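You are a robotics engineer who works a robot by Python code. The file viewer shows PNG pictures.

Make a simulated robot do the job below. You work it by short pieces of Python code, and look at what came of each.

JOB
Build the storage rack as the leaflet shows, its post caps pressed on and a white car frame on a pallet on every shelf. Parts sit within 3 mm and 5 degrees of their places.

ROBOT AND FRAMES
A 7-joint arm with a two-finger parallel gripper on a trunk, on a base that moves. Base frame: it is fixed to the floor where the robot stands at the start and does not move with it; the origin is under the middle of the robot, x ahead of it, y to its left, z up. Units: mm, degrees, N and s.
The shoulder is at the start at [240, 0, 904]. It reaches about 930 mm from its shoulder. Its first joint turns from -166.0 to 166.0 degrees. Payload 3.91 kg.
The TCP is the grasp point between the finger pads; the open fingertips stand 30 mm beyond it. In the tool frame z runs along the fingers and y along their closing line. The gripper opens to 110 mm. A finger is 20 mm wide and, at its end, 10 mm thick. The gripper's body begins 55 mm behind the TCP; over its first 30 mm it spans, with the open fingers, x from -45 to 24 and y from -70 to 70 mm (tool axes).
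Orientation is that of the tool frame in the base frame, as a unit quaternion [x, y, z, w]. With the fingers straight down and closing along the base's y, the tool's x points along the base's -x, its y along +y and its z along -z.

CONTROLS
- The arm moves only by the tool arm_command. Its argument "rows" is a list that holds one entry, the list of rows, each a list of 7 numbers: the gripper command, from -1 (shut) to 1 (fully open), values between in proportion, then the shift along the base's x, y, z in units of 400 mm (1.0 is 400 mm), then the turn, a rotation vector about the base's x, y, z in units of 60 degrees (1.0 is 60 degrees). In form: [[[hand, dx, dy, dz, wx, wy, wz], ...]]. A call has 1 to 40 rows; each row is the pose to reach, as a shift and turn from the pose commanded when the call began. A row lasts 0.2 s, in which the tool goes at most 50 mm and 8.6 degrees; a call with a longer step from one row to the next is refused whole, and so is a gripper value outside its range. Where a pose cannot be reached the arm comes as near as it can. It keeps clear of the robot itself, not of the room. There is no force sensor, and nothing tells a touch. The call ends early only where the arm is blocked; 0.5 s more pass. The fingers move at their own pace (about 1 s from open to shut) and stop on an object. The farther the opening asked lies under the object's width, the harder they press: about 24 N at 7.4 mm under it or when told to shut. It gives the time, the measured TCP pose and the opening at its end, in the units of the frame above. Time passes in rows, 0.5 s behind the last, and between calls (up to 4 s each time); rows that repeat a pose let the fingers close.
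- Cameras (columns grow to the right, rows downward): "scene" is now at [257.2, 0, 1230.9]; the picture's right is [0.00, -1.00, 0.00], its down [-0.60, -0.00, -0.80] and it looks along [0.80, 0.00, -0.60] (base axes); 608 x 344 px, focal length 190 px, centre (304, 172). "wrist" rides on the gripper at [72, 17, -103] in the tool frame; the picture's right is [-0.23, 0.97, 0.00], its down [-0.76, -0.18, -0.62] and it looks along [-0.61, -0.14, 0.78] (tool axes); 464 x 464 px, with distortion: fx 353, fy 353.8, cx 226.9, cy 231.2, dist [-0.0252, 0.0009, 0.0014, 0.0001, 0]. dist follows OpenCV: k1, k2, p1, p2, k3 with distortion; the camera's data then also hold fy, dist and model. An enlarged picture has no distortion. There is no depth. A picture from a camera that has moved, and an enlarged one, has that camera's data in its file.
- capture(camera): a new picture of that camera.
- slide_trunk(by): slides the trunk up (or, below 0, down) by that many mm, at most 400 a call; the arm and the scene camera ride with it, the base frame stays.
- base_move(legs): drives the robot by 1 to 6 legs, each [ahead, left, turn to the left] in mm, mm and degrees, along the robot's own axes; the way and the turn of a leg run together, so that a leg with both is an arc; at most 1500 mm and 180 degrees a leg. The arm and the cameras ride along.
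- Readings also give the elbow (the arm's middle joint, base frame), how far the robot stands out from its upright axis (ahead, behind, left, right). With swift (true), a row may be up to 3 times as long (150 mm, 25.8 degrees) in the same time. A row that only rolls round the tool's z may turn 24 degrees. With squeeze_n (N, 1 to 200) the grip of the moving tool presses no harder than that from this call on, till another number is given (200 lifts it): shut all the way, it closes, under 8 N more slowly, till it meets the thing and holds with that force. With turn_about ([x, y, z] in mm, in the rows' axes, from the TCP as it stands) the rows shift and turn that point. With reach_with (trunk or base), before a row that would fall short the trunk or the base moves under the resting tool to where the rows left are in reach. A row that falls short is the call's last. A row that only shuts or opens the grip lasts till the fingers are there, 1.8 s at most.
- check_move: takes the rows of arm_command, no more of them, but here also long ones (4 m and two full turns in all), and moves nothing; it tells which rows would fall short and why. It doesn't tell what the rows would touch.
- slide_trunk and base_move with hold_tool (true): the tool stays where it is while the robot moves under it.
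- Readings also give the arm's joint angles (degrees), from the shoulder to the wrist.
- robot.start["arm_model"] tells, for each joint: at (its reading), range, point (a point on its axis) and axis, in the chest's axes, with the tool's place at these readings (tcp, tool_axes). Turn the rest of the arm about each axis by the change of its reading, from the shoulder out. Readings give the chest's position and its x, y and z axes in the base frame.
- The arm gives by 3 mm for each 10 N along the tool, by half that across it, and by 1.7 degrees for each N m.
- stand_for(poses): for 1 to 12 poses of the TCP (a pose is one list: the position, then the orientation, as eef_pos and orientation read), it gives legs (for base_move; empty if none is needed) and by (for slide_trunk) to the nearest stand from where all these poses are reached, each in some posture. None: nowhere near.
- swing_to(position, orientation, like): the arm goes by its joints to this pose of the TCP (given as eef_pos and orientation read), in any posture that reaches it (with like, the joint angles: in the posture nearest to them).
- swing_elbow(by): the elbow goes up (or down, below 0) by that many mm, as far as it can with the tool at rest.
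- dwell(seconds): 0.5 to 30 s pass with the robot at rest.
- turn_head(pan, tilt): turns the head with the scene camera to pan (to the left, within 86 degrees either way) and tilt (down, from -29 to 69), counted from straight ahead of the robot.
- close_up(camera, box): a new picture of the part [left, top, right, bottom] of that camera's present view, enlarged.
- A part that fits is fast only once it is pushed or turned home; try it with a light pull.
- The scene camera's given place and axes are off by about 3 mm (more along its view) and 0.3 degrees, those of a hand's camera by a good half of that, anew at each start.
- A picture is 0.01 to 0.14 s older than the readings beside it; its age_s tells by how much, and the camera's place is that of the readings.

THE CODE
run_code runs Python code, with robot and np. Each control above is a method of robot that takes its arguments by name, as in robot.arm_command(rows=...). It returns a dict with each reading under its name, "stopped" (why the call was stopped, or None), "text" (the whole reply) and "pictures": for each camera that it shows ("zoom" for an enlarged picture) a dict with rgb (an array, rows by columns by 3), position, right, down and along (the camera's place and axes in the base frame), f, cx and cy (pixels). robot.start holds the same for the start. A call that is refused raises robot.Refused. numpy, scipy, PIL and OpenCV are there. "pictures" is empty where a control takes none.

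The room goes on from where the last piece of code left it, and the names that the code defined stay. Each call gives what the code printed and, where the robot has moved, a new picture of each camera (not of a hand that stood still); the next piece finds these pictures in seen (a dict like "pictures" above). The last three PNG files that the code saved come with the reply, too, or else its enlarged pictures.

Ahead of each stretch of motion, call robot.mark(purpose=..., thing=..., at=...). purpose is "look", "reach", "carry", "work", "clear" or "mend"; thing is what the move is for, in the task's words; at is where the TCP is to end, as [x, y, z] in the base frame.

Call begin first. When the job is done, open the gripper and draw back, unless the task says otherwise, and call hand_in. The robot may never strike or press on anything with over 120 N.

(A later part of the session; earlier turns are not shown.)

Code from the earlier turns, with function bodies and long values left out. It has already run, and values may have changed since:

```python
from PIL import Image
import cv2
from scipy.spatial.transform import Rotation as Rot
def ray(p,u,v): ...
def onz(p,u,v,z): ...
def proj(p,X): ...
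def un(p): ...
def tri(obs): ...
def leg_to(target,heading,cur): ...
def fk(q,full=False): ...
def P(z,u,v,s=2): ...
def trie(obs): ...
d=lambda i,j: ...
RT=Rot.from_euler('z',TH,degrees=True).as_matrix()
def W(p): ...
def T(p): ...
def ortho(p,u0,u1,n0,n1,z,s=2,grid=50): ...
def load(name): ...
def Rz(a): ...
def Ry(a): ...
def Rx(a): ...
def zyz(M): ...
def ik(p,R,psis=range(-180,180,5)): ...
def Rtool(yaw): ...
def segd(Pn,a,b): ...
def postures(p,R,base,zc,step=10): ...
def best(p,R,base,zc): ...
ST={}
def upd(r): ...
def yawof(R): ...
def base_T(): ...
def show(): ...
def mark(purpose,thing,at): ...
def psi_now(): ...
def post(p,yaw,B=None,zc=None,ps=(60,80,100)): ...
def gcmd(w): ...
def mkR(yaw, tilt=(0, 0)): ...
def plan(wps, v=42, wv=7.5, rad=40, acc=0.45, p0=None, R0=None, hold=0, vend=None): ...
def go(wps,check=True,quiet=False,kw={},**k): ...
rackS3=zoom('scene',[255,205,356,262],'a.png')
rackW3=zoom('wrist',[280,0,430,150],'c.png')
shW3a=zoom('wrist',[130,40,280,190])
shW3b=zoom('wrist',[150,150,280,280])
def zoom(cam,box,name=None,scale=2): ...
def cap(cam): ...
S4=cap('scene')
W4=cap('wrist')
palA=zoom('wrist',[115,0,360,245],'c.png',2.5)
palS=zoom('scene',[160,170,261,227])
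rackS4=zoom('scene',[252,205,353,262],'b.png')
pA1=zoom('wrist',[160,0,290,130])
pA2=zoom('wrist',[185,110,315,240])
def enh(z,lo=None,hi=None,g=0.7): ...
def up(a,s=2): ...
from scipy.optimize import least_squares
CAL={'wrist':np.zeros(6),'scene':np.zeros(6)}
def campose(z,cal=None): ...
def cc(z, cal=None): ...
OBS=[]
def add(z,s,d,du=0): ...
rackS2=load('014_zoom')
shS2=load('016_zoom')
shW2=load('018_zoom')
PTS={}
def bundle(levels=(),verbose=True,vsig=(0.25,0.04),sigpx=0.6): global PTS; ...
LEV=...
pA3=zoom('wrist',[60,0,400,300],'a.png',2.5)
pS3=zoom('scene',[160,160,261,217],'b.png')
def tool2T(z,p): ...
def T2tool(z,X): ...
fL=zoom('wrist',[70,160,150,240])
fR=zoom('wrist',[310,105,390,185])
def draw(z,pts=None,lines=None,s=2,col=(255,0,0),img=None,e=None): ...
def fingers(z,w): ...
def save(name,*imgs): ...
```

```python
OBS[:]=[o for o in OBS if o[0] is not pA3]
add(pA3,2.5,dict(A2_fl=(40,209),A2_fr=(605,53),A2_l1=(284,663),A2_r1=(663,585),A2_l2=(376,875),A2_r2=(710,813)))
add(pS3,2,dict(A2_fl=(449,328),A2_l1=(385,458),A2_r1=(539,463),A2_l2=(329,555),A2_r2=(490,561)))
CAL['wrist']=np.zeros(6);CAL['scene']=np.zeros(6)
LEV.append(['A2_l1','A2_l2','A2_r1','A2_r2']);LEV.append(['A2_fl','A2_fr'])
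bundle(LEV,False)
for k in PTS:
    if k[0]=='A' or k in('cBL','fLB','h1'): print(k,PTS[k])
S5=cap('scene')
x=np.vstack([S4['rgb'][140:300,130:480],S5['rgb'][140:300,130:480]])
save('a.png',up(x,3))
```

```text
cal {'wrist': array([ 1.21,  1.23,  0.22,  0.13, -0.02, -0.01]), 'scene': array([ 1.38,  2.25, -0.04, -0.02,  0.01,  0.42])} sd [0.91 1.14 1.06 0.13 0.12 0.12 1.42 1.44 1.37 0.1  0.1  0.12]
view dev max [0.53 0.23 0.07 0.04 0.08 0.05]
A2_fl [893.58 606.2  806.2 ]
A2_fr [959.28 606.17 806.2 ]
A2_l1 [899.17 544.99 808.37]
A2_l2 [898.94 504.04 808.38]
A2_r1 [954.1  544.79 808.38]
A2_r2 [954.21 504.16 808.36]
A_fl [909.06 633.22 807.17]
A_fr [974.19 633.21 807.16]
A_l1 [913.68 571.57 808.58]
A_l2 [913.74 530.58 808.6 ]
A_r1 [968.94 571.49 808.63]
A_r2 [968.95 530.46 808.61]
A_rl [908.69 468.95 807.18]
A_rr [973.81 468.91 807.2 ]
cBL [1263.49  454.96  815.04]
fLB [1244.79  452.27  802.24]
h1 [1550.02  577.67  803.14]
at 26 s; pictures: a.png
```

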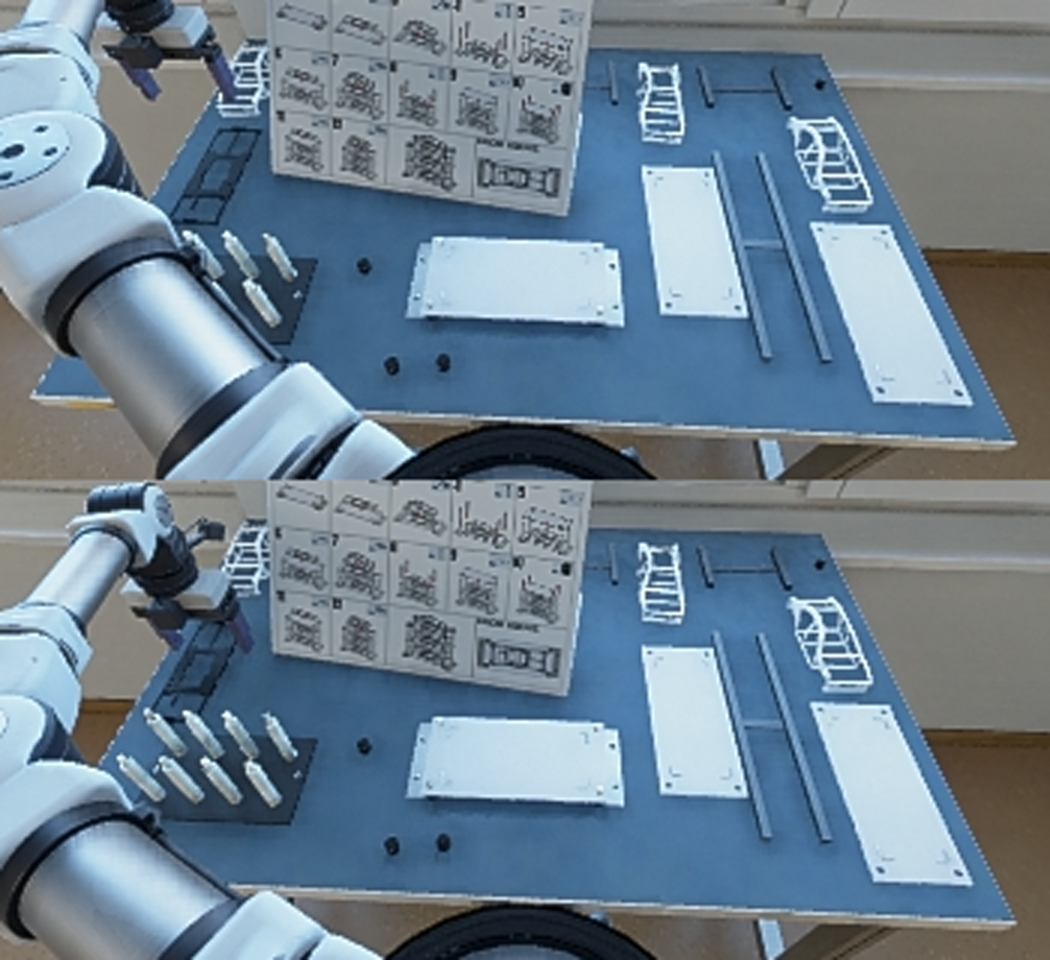

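```python
FOBS=[]
def addf(z,s,w,d,du=0):
    for (sx,sy),(u,v) in d.items(): FOBS.append((z,w,sx,sy,(u-du+0.5)/s-0.5,(v+0.5)/s-0.5))
addf(fL,2,89.6,{(1,-1):(558,163),(-1,-1):(758,580)}); addf(fR,2,89.6,{(1,1):(1199,266),(-1,1):(1226,790)},928)
addf(pS3,2,89.6,{(1,-1):(381,404),(-1,-1):(354,444)})
FP=np.array([9.7,0.7,30.])
def bundle(levels=(),verbose=False,vsig=(0.25,0.04),sigpx=0.6,show=()):
    global PTS,FP
    names=sorted({o[1] for o in OBS}); inlev={n for l in levels for n in l}
    names=[n for n in names if len({tuple(np.round(np.array(o[0]['position'])/5)) for o in OBS if o[1]==n})>1 or n in inlev]
    ob=[o for o in OBS if o[1] in names]
    key=lambda z:(z['cam'],)+tuple(np.round(np.array(z['position'])/2))
    views=sorted({key(o[0]) for o in ob}); vi=lambda z:views.index(key(z))
    X0=[]
    for n in names:
        oo=[(cc(o[0]),o[2],o[3]) for o in ob if o[1]==n]
        X0.append(PTS[n] if n in PTS else tri(oo) if len({tuple(np.round(o[0]['position']/5)) for o in oo})>1 else onz(*oo[0],810))
    pics=[]
    for o in ob:
        if not any(o[0] is p_ for p_ in pics): pics.append(o[0])
    G=[(z,vi(z),[names.index(o[1]) for o in ob if o[0] is z],np.array([o[2:] for o in ob if o[0] is z])) for z in pics]
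    nv=len(views)
    def f(x):
        cal={'wrist':x[:6],'scene':x[6:12]}; fp=x[12:15]; V=x[15:15+6*nv].reshape(-1,6); X=x[15+6*nv:].reshape(-1,3)
        r=[x[:3]/1.2,x[3:6]/0.15,x[6:9]/np.array([2,2,3.5]),x[9:12]/0.25,(fp-[9.7,0.6,29.8])/[0.4,0.5,0.3],(V[:,:3]/vsig[0]).ravel(),(V[:,3:]/vsig[1]).ravel()]
        for l in levels:
            zz=X[[names.index(n) for n in l],2]; r.append((zz-zz.mean())/0.1)
        for z,v,ii,uv in G: r.append(((proj(cc(z,cal[z['cam']]+V[v]),X[ii])-uv)/sigpx).ravel())
        for z,w,sx,sy,u,v in FOBS: r.append((proj(cc(z,cal[z['cam']]),tool2T(z,[sx*fp[0],sy*(w/2+fp[1]),fp[2]]))[0]-[u,v])/(2.5 if z['cam']=='wrist' else 1.2))
        return np.concatenate(r)
    s=least_squares(f,np.r_[CAL['wrist'],CAL['scene'],FP,np.zeros(6*nv),np.ravel(X0)],loss='soft_l1',f_scale=2)
    CAL['wrist']=s.x[:6];CAL['scene']=s.x[6:12]; FP=s.x[12:15]; X=s.x[15+6*nv:].reshape(-1,3); PTS=dict(zip(names,X))
    sd=np.sqrt(np.diag(np.linalg.pinv(s.jac.T@s.jac)))
    print('cal',CAL,'sd',sd[:12],'finger',FP); V=s.x[15:15+6*nv].reshape(-1,6); print('view dev max',abs(V).max(0))
    for i,n in enumerate(names):
        if verbose or n.startswith(tuple(show)):
            e=[np.round(np.linalg.norm(proj(cc(o[0],CAL[o[0]['cam']]+V[vi(o[0])]),X[i])[0]-o[2:]),1) for o in ob if o[1]==n]
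            print(n,X[i],sd[15+6*nv+3*i:15+6*nv+3*i+3],[float(x) for x in e])
bundle(LEV,show=('A','p','c','h1','fLB'))
```

```text
cal {'wrist': array([-0.12,  0.47,  0.04,  0.1 , -0.  , -0.09]), 'scene': array([ 2.9 ,  2.59, -1.48, -0.02, -0.05,  0.44])} sd [0.33 0.4  0.75 0.12 0.11 0.09 1.37 1.31 0.95 0.1  0.09 0.08] finger [ 9.97  0.69 29.79]
view dev max [0.72 0.27 0.14 0.04 0.08 0.06]
A2_fl [891.96 606.94 804.75] [0.57 0.44 1.12] [0.0, 0.0]
A2_fr [958.14 607.   804.75] [0.32 0.42 1.12] [0.0]
A2_l1 [897.73 545.36 807.11] [0.39 0.44 0.75] [0.1, 0.1]
A2_l2 [897.56 504.16 807.13] [0.39 0.5  0.75] [0.3, 0.3]
A2_r1 [953.   545.22 807.11] [0.32 0.42 0.75] [0.0, 0.1]
A2_r2 [953.16 504.33 807.1 ] [0.33 0.48 0.75] [0.1, 0.3]
A_fl [907.65 633.93 805.85] [0.41 0.46 0.87] [0.1, 0.5]
A_fr [973.05 633.99 805.84] [0.32 0.44 0.86] [0.1, 0.8]
A_l1 [912.35 572.02 807.29] [0.37 0.43 0.82] [0.2, 0.1, 0.8]
A_l2 [912.47 530.85 807.3 ] [0.38 0.46 0.82] [0.2, 0.6]
A_r1 [967.85 572.01 807.33] [0.31 0.41 0.82] [0.1, 0.7]
A_r2 [967.91 530.8  807.31] [0.32 0.44 0.81] [0.0, 0.0]
A_rl [907.46 468.89 805.86] [0.43 0.61 0.87] [0.0]
A_rr [972.87 468.97 805.88] [0.37 0.53 0.86] [0.6, 1.7]
cBL [1263.93  454.42  814.72] [0.81 1.06 1.74] [0.1, 0.1]
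cBR [1477.95  454.05  814.73] [0.58 1.09 1.74] [0.2, 0.6, 0.7]
cFL [1265.09  354.77  814.72] [0.86 0.85 1.74] [0.0]
cFR [1478.02  354.49  814.71] [0.6  0.8  1.74] [0.8, 0.8, 0.7]
fLB [1245.15  451.76  801.85] [0.84 1.08 1.79] [0.5, 0.4]
h1 [1551.01  577.49  802.51] [0.79 1.87 2.06] [0.1, 0.1]
pBL [1274.24  444.83  825.09] [0.8  1.04 1.71] [0.7, 0.7]
pBR [1468.01  444.43  825.09] [0.57 1.05 1.71] [0.4, 0.3, 0.9]
pFL [1274.48  364.77  825.09] [0.84 0.86 1.71] [0.0]
pFR [1468.27  364.42  825.07] [0.6  0.81 1.71] [0.8, 0.7, 0.5]
at 26 s; pictures: none, as the robot has not moved
```

```python
for z in (rackW3,W4,pA1,pA3,fL):
    o,Rc=campose(z,np.zeros(6)); print(T2tool(z,o),np.round(z['tR'].T@Rc,4).ravel().tolist())
print(robot.capture(camera='wrist').keys())
mark('reach','first pallet',[925.4,524.8,831.5])
go([((925.6,525,846),270,85),((925.4,524.8,831.5),270,85)],rad=12,v=25,check=False)
pA4=zoom('wrist',[80,0,380,300],'a.png',2.5); pS4=zoom('scene',[150,175,251,232],'b.png')
```

```text
[  73.28   16.32 -103.14] [-0.2285, -0.7629, -0.6048, 0.9735, -0.1794, -0.1415, -0.0005, -0.6211, 0.7837]
[  73.27   16.77 -103.5 ] [-0.2266, -0.7619, -0.6068, 0.974, -0.1784, -0.1397, -0.0018, -0.6227, 0.7825]
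[  73.27   16.77 -103.5 ] [-0.2266, -0.7619, -0.6068, 0.974, -0.1784, -0.1397, -0.0018, -0.6227, 0.7825]
[  72.3    17.15 -103.36] [-0.2256, -0.762, -0.6069, 0.9742, -0.1764, -0.1407, 0.0001, -0.623, 0.7822]
[  72.3    17.15 -103.36] [-0.2256, -0.762, -0.6069, 0.9742, -0.1764, -0.1407, 0.0001, -0.623, 0.7822]
dict_keys(['stopped', 'text', 'taken', 'pictures'])
t 27.0 p [925.14 524.83 830.7 ] yaw -89.53 zaxis deg [0.05 0.1 ] w 84.7 | q [-72.  87. 102.  59.  87.  78.  16.] elb [1057.  194. 1107.] chest z 1135.7 base [1405.2 -171.3   93. ] stopped None
  !! joints allow a turn about the tool's z of: [150.0, -190.0]
at 27 s; pictures: scene, wrist, a.png, b.png
```

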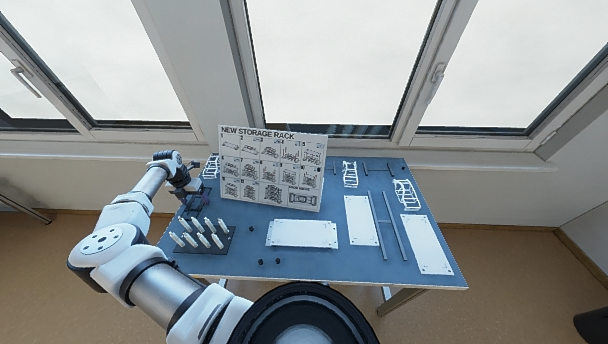

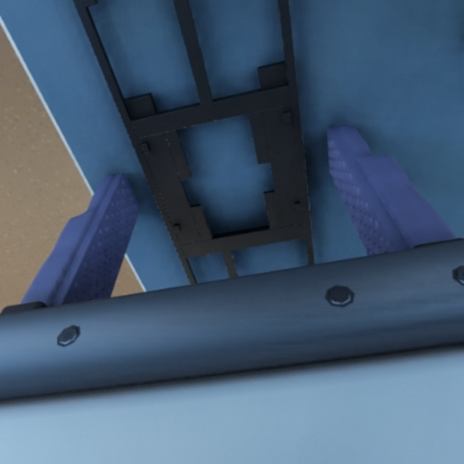

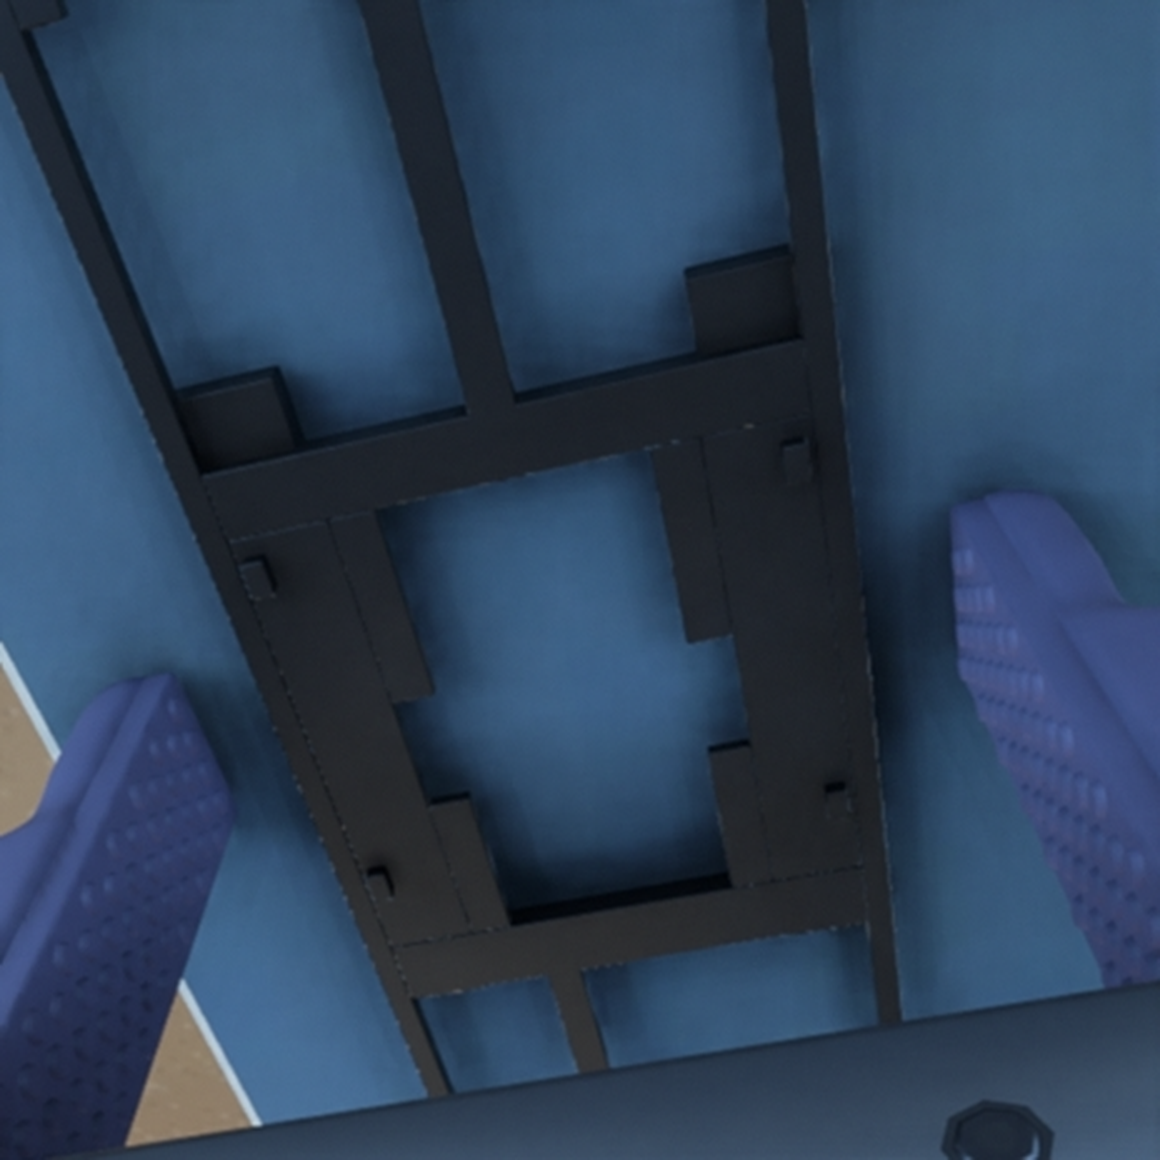

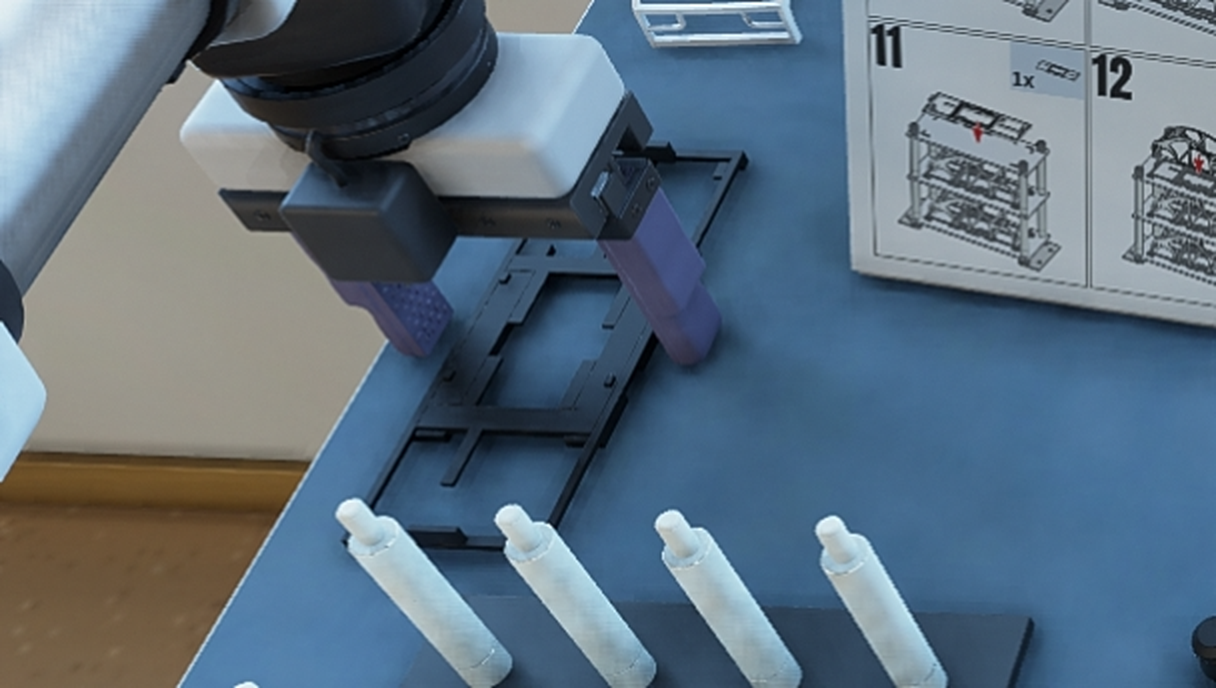

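```python
Rs=[];ps=[]
st0=dict(robot.start['pictures']['wrist']);st0.update(cam='wrist',tp=T(robot.start['eef_pos']),tR=RT.T@Rot.from_quat(robot.start['orientation']).as_matrix())
for z in (st0,rackW3,W4,pA3,pA4):
    o,Rc=campose(z,np.zeros(6)); ps.append(T2tool(z,o)); Rs.append(z['tR'].T@Rc)
HEp=np.mean(ps,0);HER=Rot.from_matrix(Rs).mean().as_matrix(); print(np.array(ps),HEp,[np.degrees(Rot.from_matrix(R@HER.T).as_rotvec()) for R in Rs])
def camtool(z):
    o,Rc=campose(z,np.zeros(6)); R=Rc@HER.T; return o-R@HEp,R
def fixtool(z): z['tp'],z['tR']=camtool(z)
for z in (rackW3,shW3a,shW3b,W4,palA,pA1,pA2,pA3,pA4,fL,fR): fixtool(z)
pS3['tp'],pS3['tR']=pA3['tp'],pA3['tR']; pS4['tp'],pS4['tR']=pA4['tp'],pA4['tR']
LOG=[]
def upd(r):
    if 'eef_pos' in r:
        ST['r']=r; ST['pe']=T(r['eef_pos']); ST['Re']=RT.T@Rot.from_quat(r['orientation']).as_matrix(); ST['w']=r['gripper_width']
        z=robot.capture(camera='wrist')['pictures']['wrist']; z['cam']='wrist'; ST['p'],ST['R']=camtool(z)
    return r
upd(ST['r']); print(ST['p'],ST['pe'],yawof(ST['R']))
add(pA4,2.5,dict(A2_l1=(259,581),A2_r1=(796,461),A2_l2=(380,884),A2_r2=(837,801)))
add(pS4,2,dict(A2_fr=(746,153),A2_l1=(504,278),A2_l2=(448,375),A2_r2=(610,381)))
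addf(pA4,2.5,84.7,{(1,-1):(173,671),(-1,-1):(236,809),(1,1):(950,506),(-1,1):(959,676)})
bundle(LEV,show=('A2',))
```

```text
[[  74.01   16.7  -104.65]
 [  73.28   16.32 -103.14]
 [  73.27   16.77 -103.5 ]
 [  72.3    17.15 -103.36]
 [  71.06   17.16 -104.56]] [  72.79   16.82 -103.84] [array([ 0.08, -0.14, -0.06]), array([-0.05,  0.11,  0.09]), array([-0.1 , -0.02, -0.02]), array([ 0.02, -0.02, -0.08]), array([0.04, 0.06, 0.06])]
[925.34 523.22 831.36] [925.14 524.83 830.7 ] -89.5921475181193
cal {'wrist': array([ 0.6 ,  0.47, -0.02,  0.02, -0.06, -0.2 ]), 'scene': array([ 2.86,  2.79, -1.33,  0.  , -0.06,  0.34])} sd [0.33 0.38 0.72 0.11 0.11 0.09 1.37 1.31 0.92 0.1  0.09 0.07] finger [10.    0.88 29.79]
view dev max [0.65 0.39 0.21 0.04 0.08 0.05]
A2_fl [891.77 606.32 804.09] [0.45 0.42 0.88] [0.0, 0.1]
A2_fr [958.39 606.44 804.08] [0.29 0.39 0.88] [0.1, 0.2]
A2_l1 [897.71 544.16 806.86] [0.29 0.39 0.7 ] [1.0, 0.6, 0.8, 0.1]
A2_l2 [897.76 503.29 806.87] [0.29 0.43 0.7 ] [0.7, 0.5, 0.3, 0.2]
A2_r1 [953.2  544.48 806.85] [0.24 0.36 0.7 ] [0.3, 0.3, 0.1]
A2_r2 [953.32 503.5  806.82] [0.25 0.4  0.7 ] [0.3, 0.3, 0.4, 0.4]
at 27 s; pictures: none, as the robot has not moved
```

```python
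def grip(w,n=1,**kw):
    r=upd(robot.arm_command(rows=[[[gcmd(w),0,0,0,0,0,0]]*n],**kw)); ST['g']=w; print('grip',w,'->',ST['w'],r['stopped']); return r
def show():
    r=ST['r'];R=ST['R']
    print('t',r['time_s'],'p',ST['p'],'eef',ST['pe'],'yaw %.2f'%yawof(R),'zaxis deg',np.degrees(R[:2,2]),'w',ST['w'],'| q',np.round(r['joint angles']),'elb',T(r['elbow']).round(),'chest z',r['chest position'][2],'stopped',r['stopped'])
    known=('time_s','eef_pos','orientation','gripper_width','joint angles','elbow','trunk travel','robot x','stands out','chest ','head pan','joints allow')
    for l in r['text'].split('\n'):
        if l.strip() and not l.startswith(known): print('  !!',l)
grip(54)
pA5=zoom('wrist',[80,0,380,300])
if 61<ST['w']<67:
    mark('carry','first pallet',[1371,404.5,846])
    go([((925.4,523,945),270,54),((1000,470,972),250,54),((1250,415,950),190,54),((1371,404.5,915),180,54),((1371,404.5,890),180,54)],rad=[60,60,90,30])
    pA6=zoom('wrist',[60,0,400,340],'a.png',2.5); pS6=zoom('scene',[252,205,353,262],'b.png')
```

```text
grip 54 -> 65.1 None
check: every row is in reach
t 32.6 p [1372.48  406.85  890.96] eef [1373.12  406.39  890.7 ] yaw 179.73 zaxis deg [-0.28  0.12] w 65.1 | q [-67.  95.  99. 135.  93.  80.  25.] elb [1069.  222. 1161.] chest z 1133.3 stopped None
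at 33 s; pictures: scene, wrist, a.png, b.png
```

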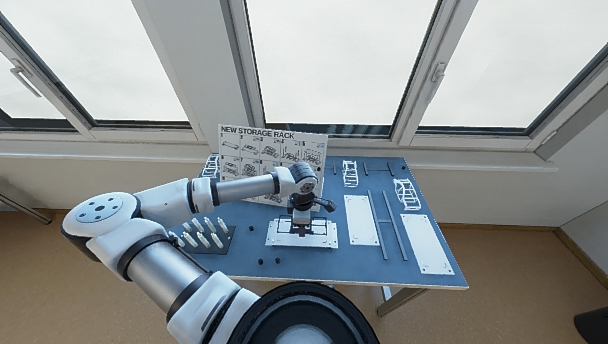

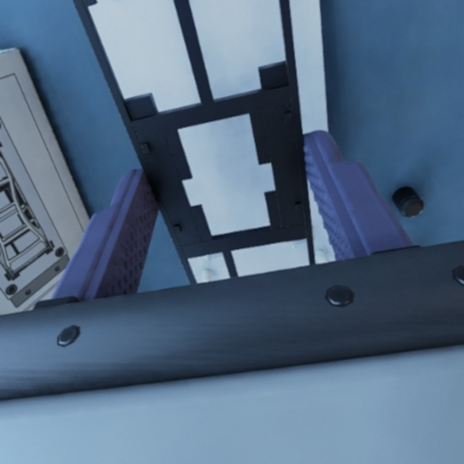

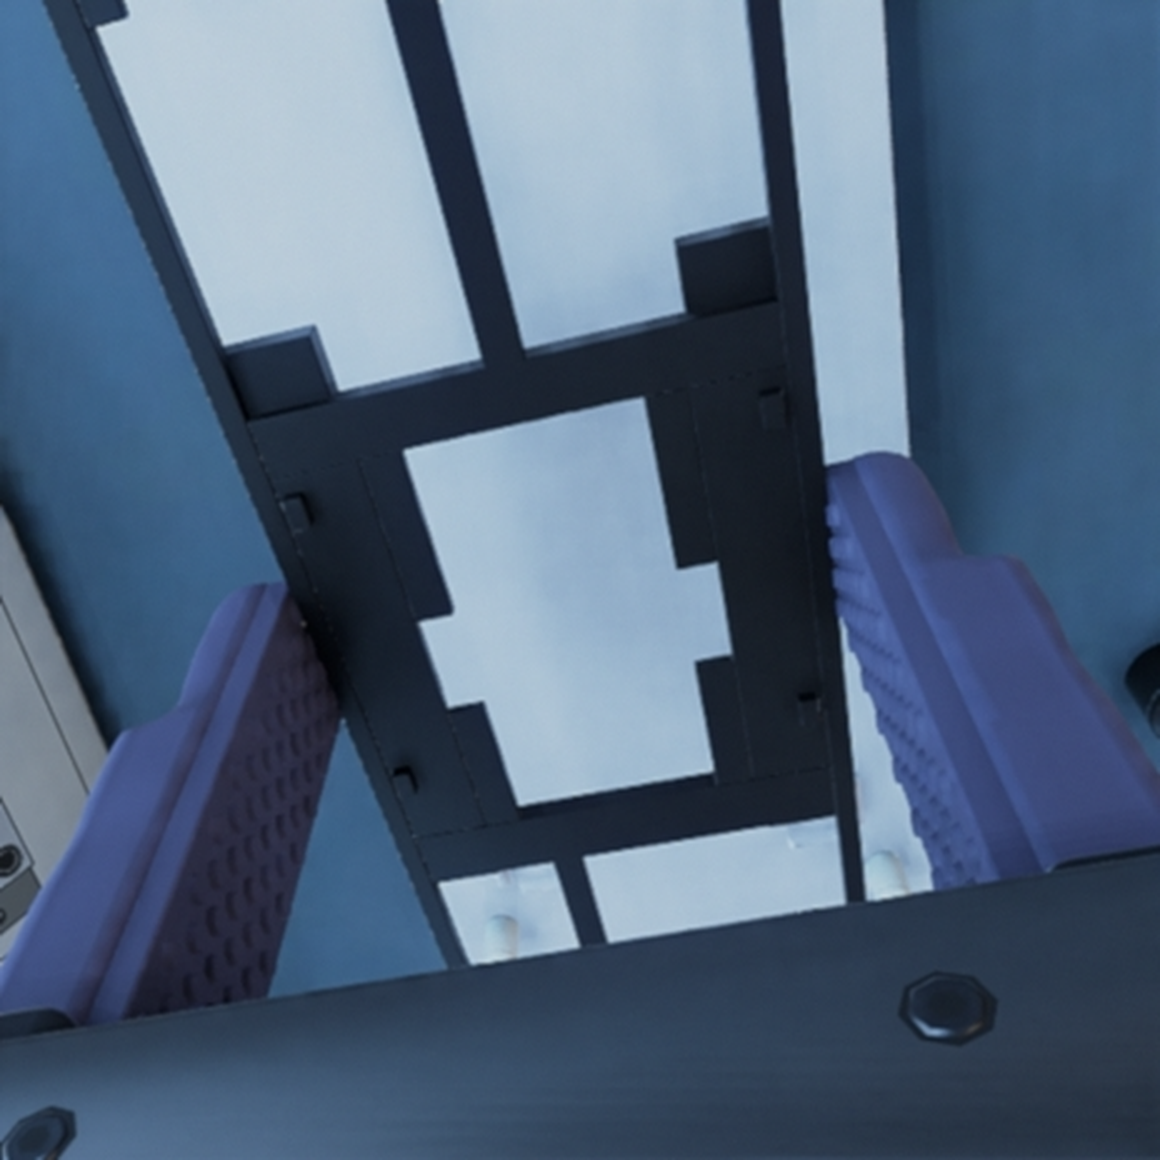

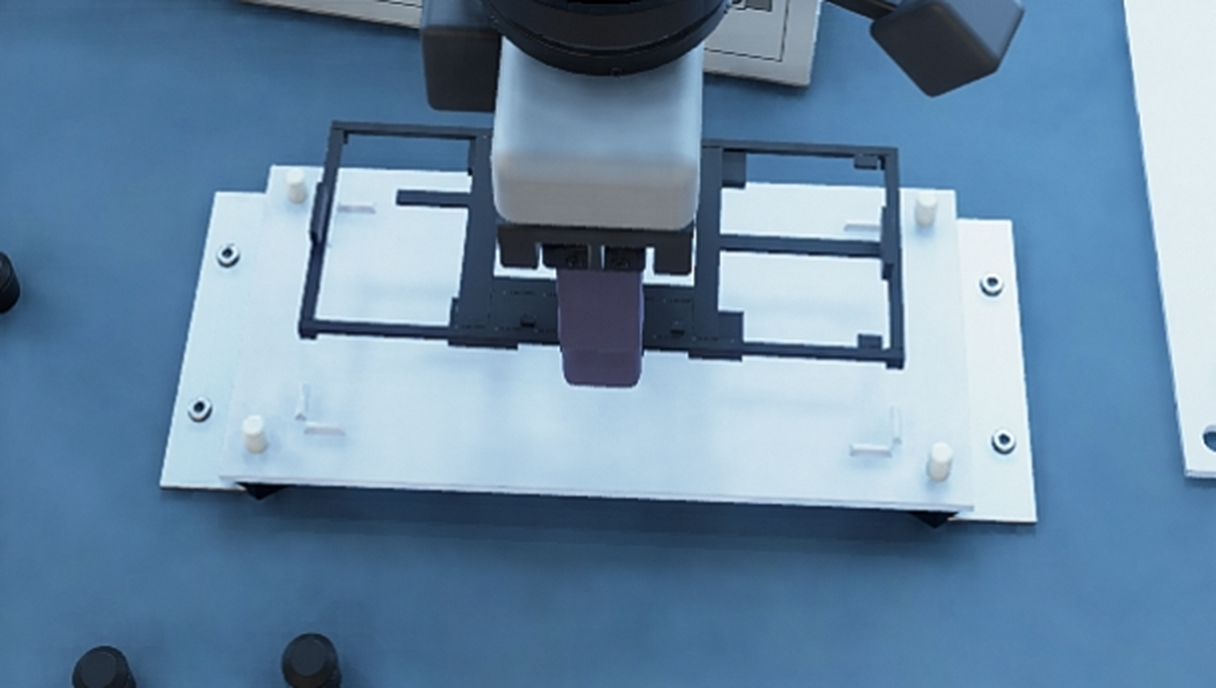

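```python
def zoom(cam,box,name=None,scale=2):
    z=robot.close_up(camera=cam,box=[int(round(b)) for b in box])['pictures']['zoom']
    z['tp']=ST['p'].copy(); z['tR']=ST['R'].copy(); z['cam']=cam
    if name:
        im=Image.fromarray(z['rgb']); im.resize((int(im.width*scale),int(im.height*scale)),Image.LANCZOS).save(name)
    return z
za=zoom('wrist',[170,215,250,295]); zb=zoom('wrist',[265,200,345,280]); zc_=zoom('wrist',[135,90,305,260])
save('a.png',up(enh(za,120,235,1.5)),up(enh(zb,120,235,1.5))); save('b.png',up(enh(zc_,10,80),2.5))
o=ortho
def orthoT(z,u0,u1,n0,n1,h,s=2,grid=50,e=None):
    c=cc(z); img0=z['rgb'] if e is None else enh(z,*e)
    uu,nn=np.meshgrid(u0+np.arange(int((u1-u0)*s))/s,n1-np.arange(int((n1-n0)*s))/s)
    uv=proj(c,np.c_[uu.ravel(),nn.ravel(),np.full(uu.size,h)]).astype(np.float32)
    img=cv2.remap(img0,uv[:,0].reshape(uu.shape),uv[:,1].reshape(uu.shape),cv2.INTER_CUBIC).copy()
    if grid:
        for u in np.arange(np.ceil(u0/grid)*grid,u1,grid):
            x=int(round((u-u0)*s)); cv2.putText(img,str(int(u)),(x+2,12),0,0.4,(255,0,0),1)
            for n in np.arange(np.ceil(n0/grid)*grid,n1,grid): cv2.drawMarker(img,(x,int(round((n1-n)*s))),(255,0,0),0,5,1)
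        for n in np.arange(np.ceil(n0/grid)*grid,n1,grid): cv2.putText(img,str(int(n)),(2,int(round((n1-n)*s))-2),0,0.4,(255,0,0),1)
    return img
save('c.png',orthoT(rackS4,1250,1490,345,465,815.5,7,10,e=(170,250,1.5)))
```

```text
at 33 s; pictures: a.png, b.png, c.png
```

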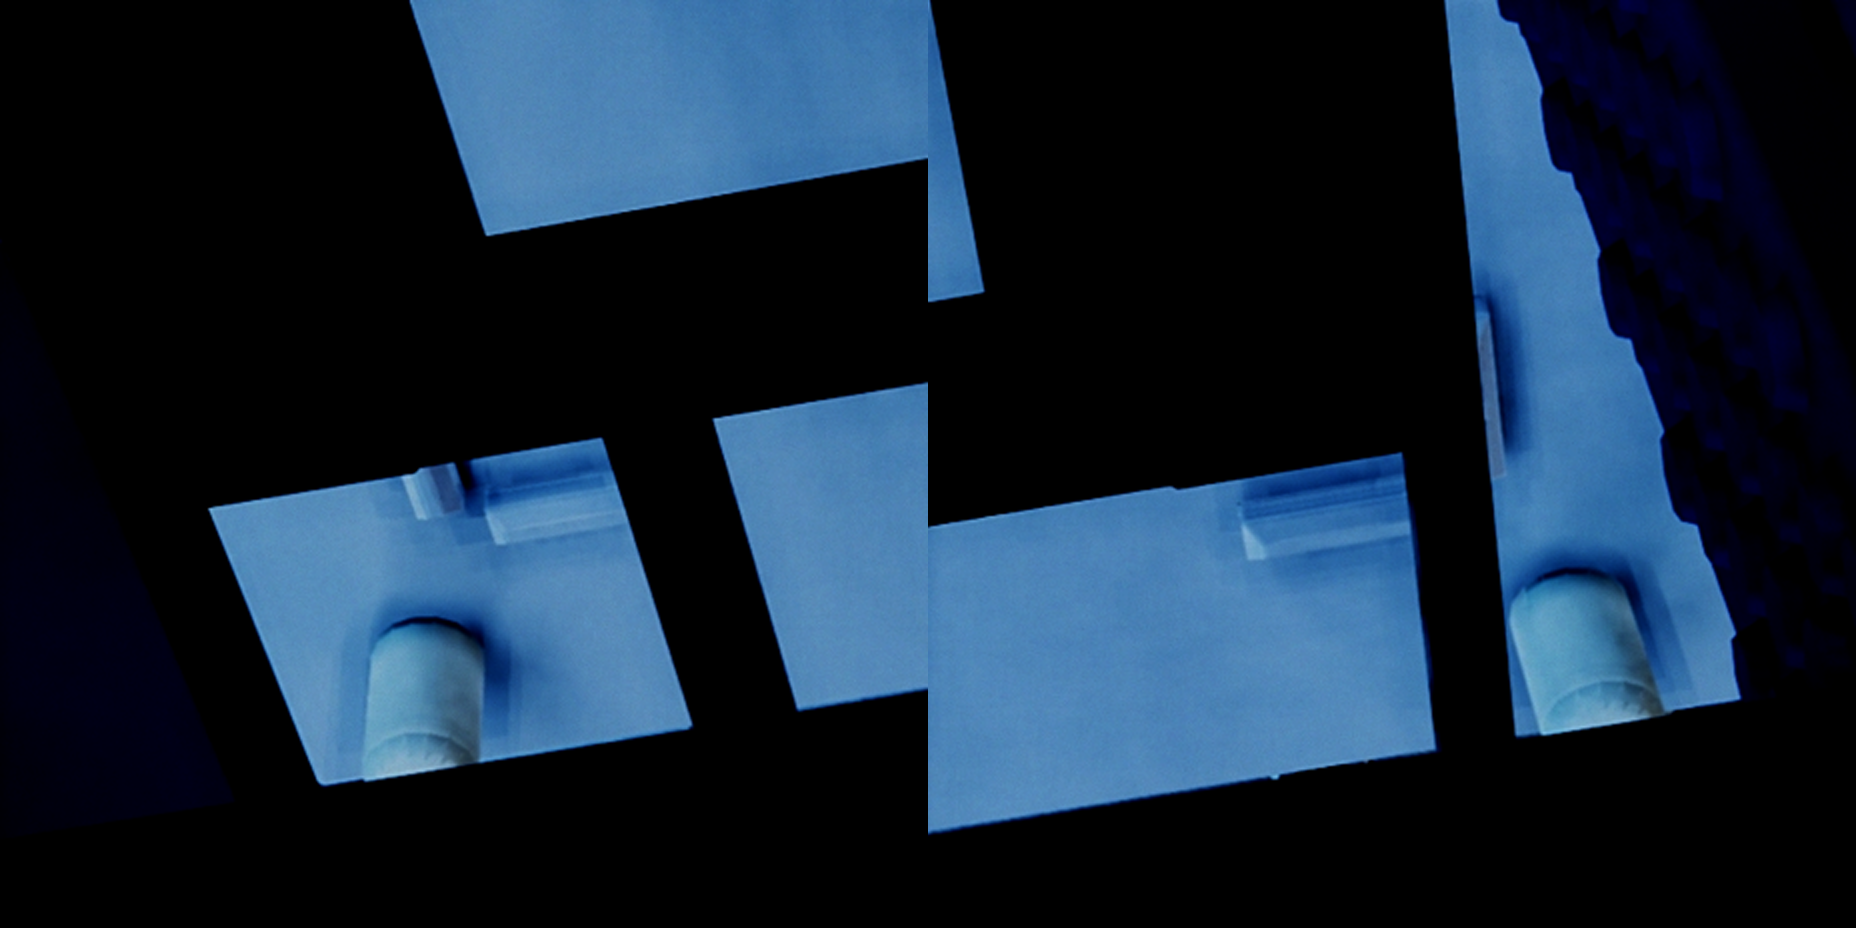

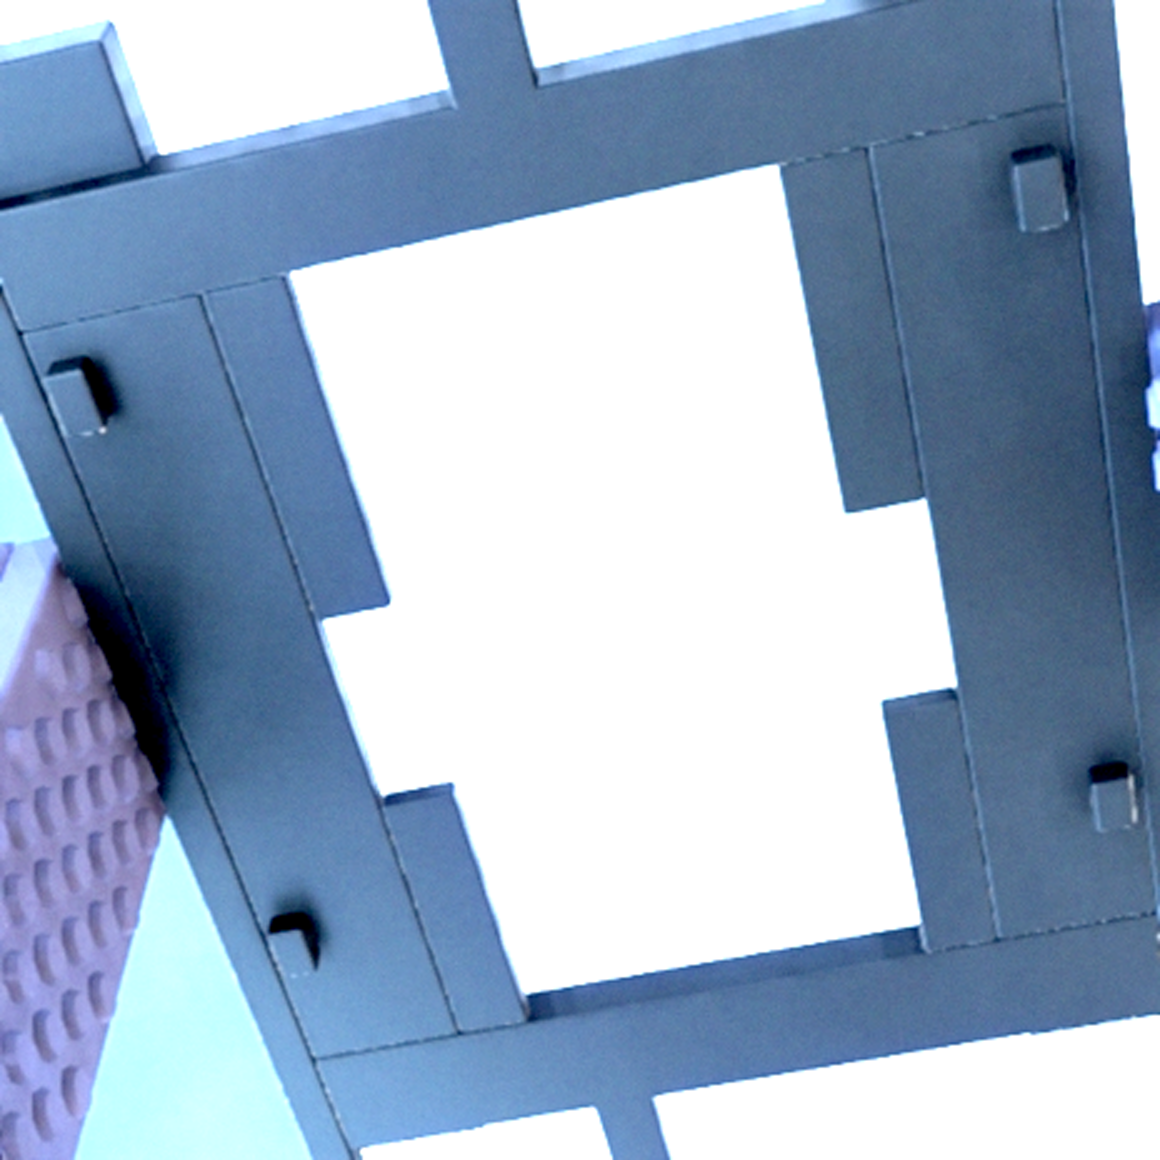

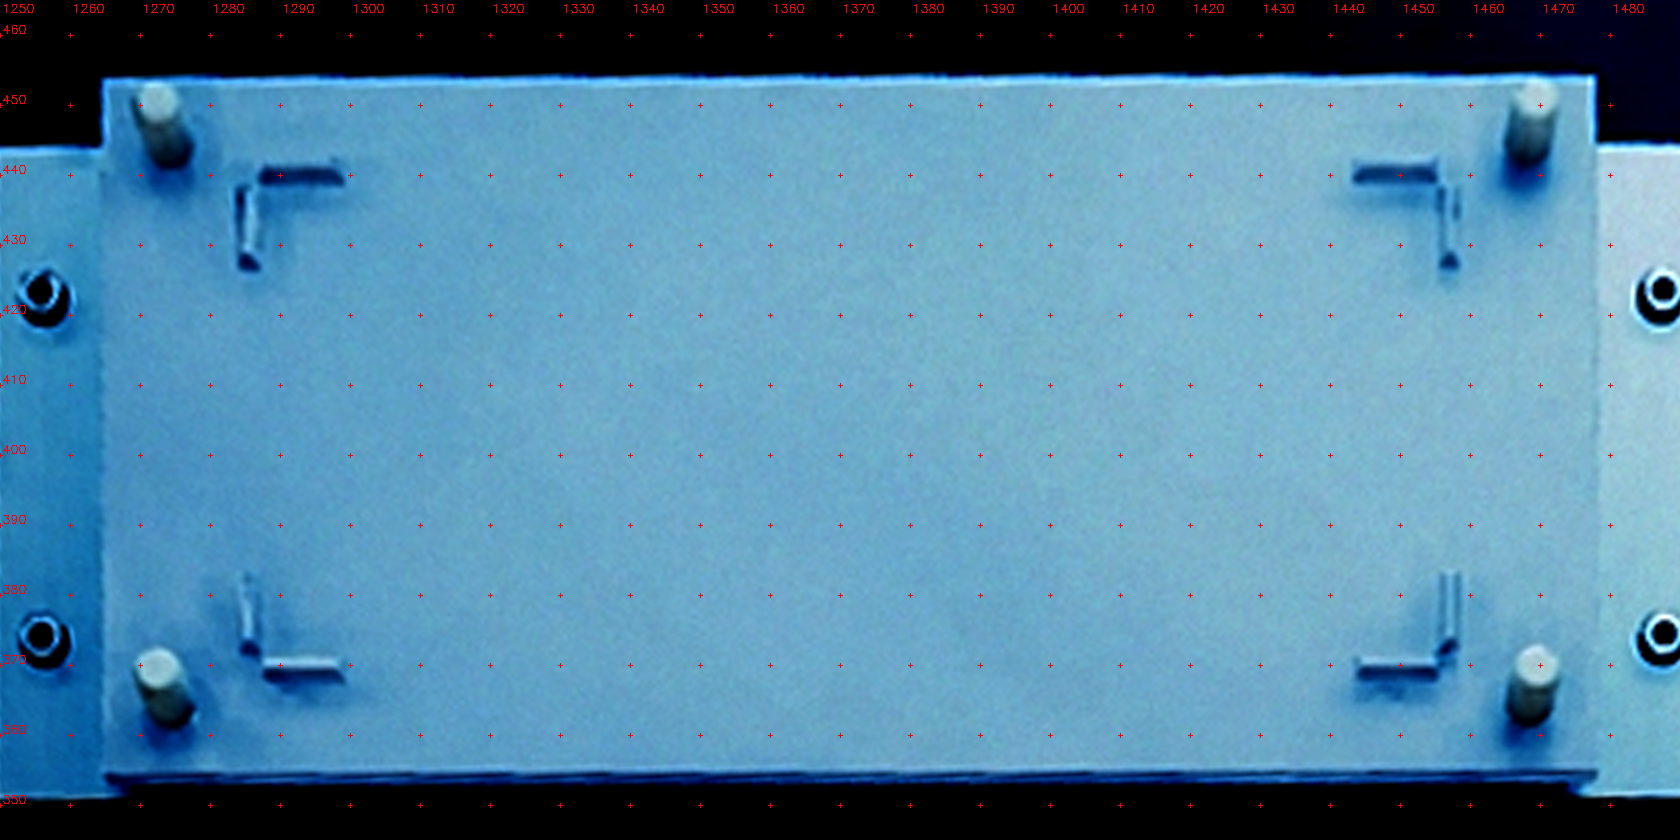

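```python
def ob(z,s,d,du=0,dv=0): return [(z,k,(u-du+0.5)/s-0.5,(v-dv+0.5)/s-0.5) for k,(u,v) in d.items()]
add(pS6,2,dict(sLB=(227,255),sLF=(199,408),sRB=(992,284),sRF=(1003,440),pBL=(295,177),pBR=(926,201),pFR=(941,454),pFL=(254,425),cBL=(271,166),cBR=(954,191),fLB=(215,192),fLF=(160,487),fRB=(1013,221),fRF=(1037,521)))
bundle(LEV,vsig=(0.7,0.08),show=('p','c','A_'))
c=np.mean([PTS[k] for k in ('A_fl','A_fr','A_rl','A_rr')],0)
PAL={k[2:]:Rz(-90)@(PTS[k]-c) for k in PTS if k.startswith('A_')}; print(PAL)
```

```text
cal {'wrist': array([ 0.59,  0.48,  0.23,  0.05, -0.06, -0.23]), 'scene': array([ 2.12,  2.22, -1.28, -0.02, -0.01,  0.31])} sd [0.37 0.4  0.79 0.12 0.12 0.1  1.54 1.43 1.16 0.11 0.09 0.09] finger [ 9.99  0.81 29.78]
view dev max [1.11 0.56 0.66 0.03 0.05 0.07]
A_fl [907.47 633.22 805.46] [0.68 0.74 1.09] [0.1, 0.5]
A_fr [972.89 633.44 805.45] [0.57 0.72 1.09] [0.1, 0.8]
A_l1 [912.31 571.29 806.92] [0.64 0.66 1.05] [0.1, 0.1, 0.8]
A_l2 [912.51 530.11 806.94] [0.65 0.65 1.04] [0.2, 0.5]
A_r1 [967.82 571.46 806.97] [0.57 0.65 1.05] [0.1, 0.7]
A_r2 [967.96 530.25 806.94] [0.58 0.64 1.04] [0.1, 0.2]
A_rl [907.62 468.07 805.46] [0.69 0.75 1.09] [0.0]
A_rr [973.04 468.43 805.49] [0.62 0.68 1.09] [0.6, 1.5]
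cBL [1263.91  454.41  814.56] [0.86 1.24 2.05] [0.2, 0.1, 0.2]
cBR [1477.9   454.66  814.57] [0.74 1.35 2.05] [0.2, 0.6, 0.8, 0.1]
cFL [1265.09  354.83  814.56] [0.94 1.   2.05] [0.0]
cFR [1478.07  355.09  814.55] [0.77 1.03 2.04] [0.7, 0.6, 0.6]
pBL [1274.15  444.81  824.88] [0.85 1.21 2.  ] [0.5, 0.7, 0.2]
pBR [1467.93  444.99  824.88] [0.73 1.3  2.  ] [0.3, 0.3, 1.0, 0.5]
pFL [1274.36  365.    824.88] [0.9  0.99 2.  ] [0.2, 0.2]
pFR [1468.27  365.02  824.86] [0.75 1.04 2.  ] [0.6, 0.6, 0.4, 0.1]
{'fl': array([82.43, 32.79, -0.01]), 'fr': array([ 82.65, -32.63,  -0.02]), 'l1': array([20.5 , 27.94,  1.46]), 'l2': array([-20.68,  27.74,   1.48]), 'r1': array([ 20.67, -27.56,   1.5 ]), 'r2': array([-20.53, -27.71,   1.48]), 'rl': array([-82.72,  32.64,  -0.  ]), 'rr': array([-82.36, -32.79,   0.03])}
at 33 s; pictures: none, as the robot has not moved
```

```python
WP={k:PTS[k].copy() for k in PTS if k[0] in 'scfp' and len(k)==3}
RC=np.array([1371.2,404.95]); Z0T=814.55
CORN={'BL':(-97,40),'BR':(97,40),'FL':(-97,-40),'FR':(97,-40)}
for k,v in CORN.items(): WP['b'+k]=np.r_[RC+v,Z0T]; WP['p'+k]=np.r_[RC+v,824.88]
PAL=dict(fl=(82.55,32.7,0),fr=(82.55,-32.7,0),rl=(-82.55,32.7,0),rr=(-82.55,-32.7,0),l1=(20.6,27.75,1.5),l2=(-20.6,27.75,1.5),r1=(20.6,-27.75,1.5),r2=(-20.6,-27.75,1.5))
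def poseR(x): return Rot.from_rotvec(np.radians([x[3],x[4],0])).as_matrix()@Rz(x[5])
def solve(obs,model=None,x0=None,xs=(30,30,30,3,3,20),vsig=(0.8,0.1),sig=0.7,verbose=True):
    key=lambda z:(z['cam'],)+tuple(np.round(np.array(z['position'])/1.))
    views=sorted({key(o[0]) for o in obs}); nv=len(views); x0=np.zeros(6) if x0 is None else np.array(x0,float); model=model or {}
    def res(x):
        V=x[6:].reshape(-1,6); R=poseR(x); out=[]
        for z,k,u,v in obs:
            X=x[:3]+R@np.array(model[k],float) if k in model else WP[k]
            out.append(proj(cc(z,CAL[z['cam']]+V[views.index(key(z))]),X)[0]-[u,v])
        return np.array(out)
    def f(x):
        V=x[6:].reshape(-1,6)
        return np.r_[(x[:6]-x0)/np.array(xs),(V[:,:3]/vsig[0]).ravel(),(V[:,3:]/vsig[1]).ravel(),res(x).ravel()/sig]
    s=least_squares(f,np.r_[x0,np.zeros(6*nv)],loss='soft_l1',f_scale=2)
    sd=np.sqrt(np.diag(np.linalg.pinv(s.jac.T@s.jac))); V=s.x[6:].reshape(-1,6)
    if verbose:
        print('pose',s.x[:6],'sd',sd[:6]); print('views',[(k[0],v.round(2).tolist()) for k,v in zip(views,V)])
        print('res',[(o[1],float(np.round(np.linalg.norm(e),1))) for o,e in zip(obs,res(s.x))])
    return s.x[:6],{k:v for k,v in zip(views,V)}
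obs=ob(pS6,2,dict(sLB=(227,255),sLF=(199,408),sRB=(992,284),sRF=(1003,440),pBL=(295,177),pBR=(926,201),pFR=(941,454),pFL=(254,425),cBL=(271,166),cBR=(954,191),rl=(332,122),fl=(898,148),fr=(903,349),rr=(301,320)))
obs+=ob(zc_,2.5,dict(l1=(76,403),r1=(1041,195),l2=(292,953),r2=(1113,805)))+ob(za,2,dict(bBL=(428,662)))+ob(zb,2,dict(bFL=(1572,612)),928)
x,V=solve(obs,PAL,[1372,406,865,0,0,0])
print('tcp',ST['p'])
```

```text
pose [1372.86  407.21  863.9    -0.18    0.04   -0.54] sd [0.21 0.19 0.35 0.33 0.29 0.15]
views [('scene', [-0.06, 0.36, -0.35, 0.01, -0.0, 0.01]), ('wrist', [-0.73, -1.03, 1.29, 0.22, 0.09, 0.1])]
res [('sLB', 0.3), ('sLF', 0.1), ('sRB', 0.4), ('sRF', 0.0), ('pBL', 0.4), ('pBR', 0.7), ('pFR', 0.2), ('pFL', 0.2), ('cBL', 0.2), ('cBR', 0.2), ('rl', 1.4), ('fl', 1.0), ('fr', 3.8), ('rr', 3.4), ('l1', 0.7), ('r1', 0.4), ('l2', 0.5), ('r2', 0.7), ('bBL', 1.0), ('bFL', 0.5)]
tcp [1372.48  406.85  890.96]
at 33 s; pictures: none, as the robot has not moved
```

```python
obs=[o for o in obs if o[1] not in('fr','rr')]
x,V=solve(obs,PAL,[1372,406,865,0,0,0])
def rel(d,dyaw=0,g=None,tilt=(0,0),**k):
    R=Rot.from_rotvec(np.radians([tilt[0],tilt[1],0])).as_matrix()@Rz(dyaw)@ST['R']
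    return (ST['p']+np.array(d,float),R,ST['g'] if g is None else g)
d=np.r_[RC-x[:2],827.5-x[2]];print(d)
go([rel([d[0],d[1],d[2]*0.6],-x[5]),rel(d,-x[5])],v=25,rad=10,check=False)
pA7=zoom('wrist',[60,0,400,340],'a.png',2.5); pS7=zoom('scene',[252,205,353,262],'b.png',3)
```

```text
pose [1372.71  406.96  863.52    0.3     0.01   -0.72] sd [0.24 0.18 0.33 0.32 0.27 0.15]
views [('scene', [-0.04, 0.1, 0.01, -0.01, -0.0, 0.02]), ('wrist', [-0.25, -1.36, 1.47, 0.15, -0.01, 0.12])]
res [('sLB', 0.1), ('sLF', 0.1), ('sRB', 0.2), ('sRF', 0.2), ('pBL', 0.3), ('pBR', 0.6), ('pFR', 0.2), ('pFL', 0.5), ('cBL', 0.3), ('cBR', 0.1), ('rl', 1.1), ('fl', 0.7), ('l1', 0.3), ('r1', 0.1), ('l2', 0.4), ('r2', 0.1), ('bBL', 0.7), ('bFL', 0.6)]
[ -1.51  -2.01 -36.02]
t 33.7 p [1370.84  404.64  854.19] eef [1371.94  404.7   853.6 ] yaw -179.63 zaxis deg [-0.3   0.17] w 65.1 | q [-67.  93. 105. 134.  99.  78.  24.] elb [1070.  225. 1142.] chest z 1133.3 stopped None
at 34 s; pictures: scene, wrist, a.png, b.png
```

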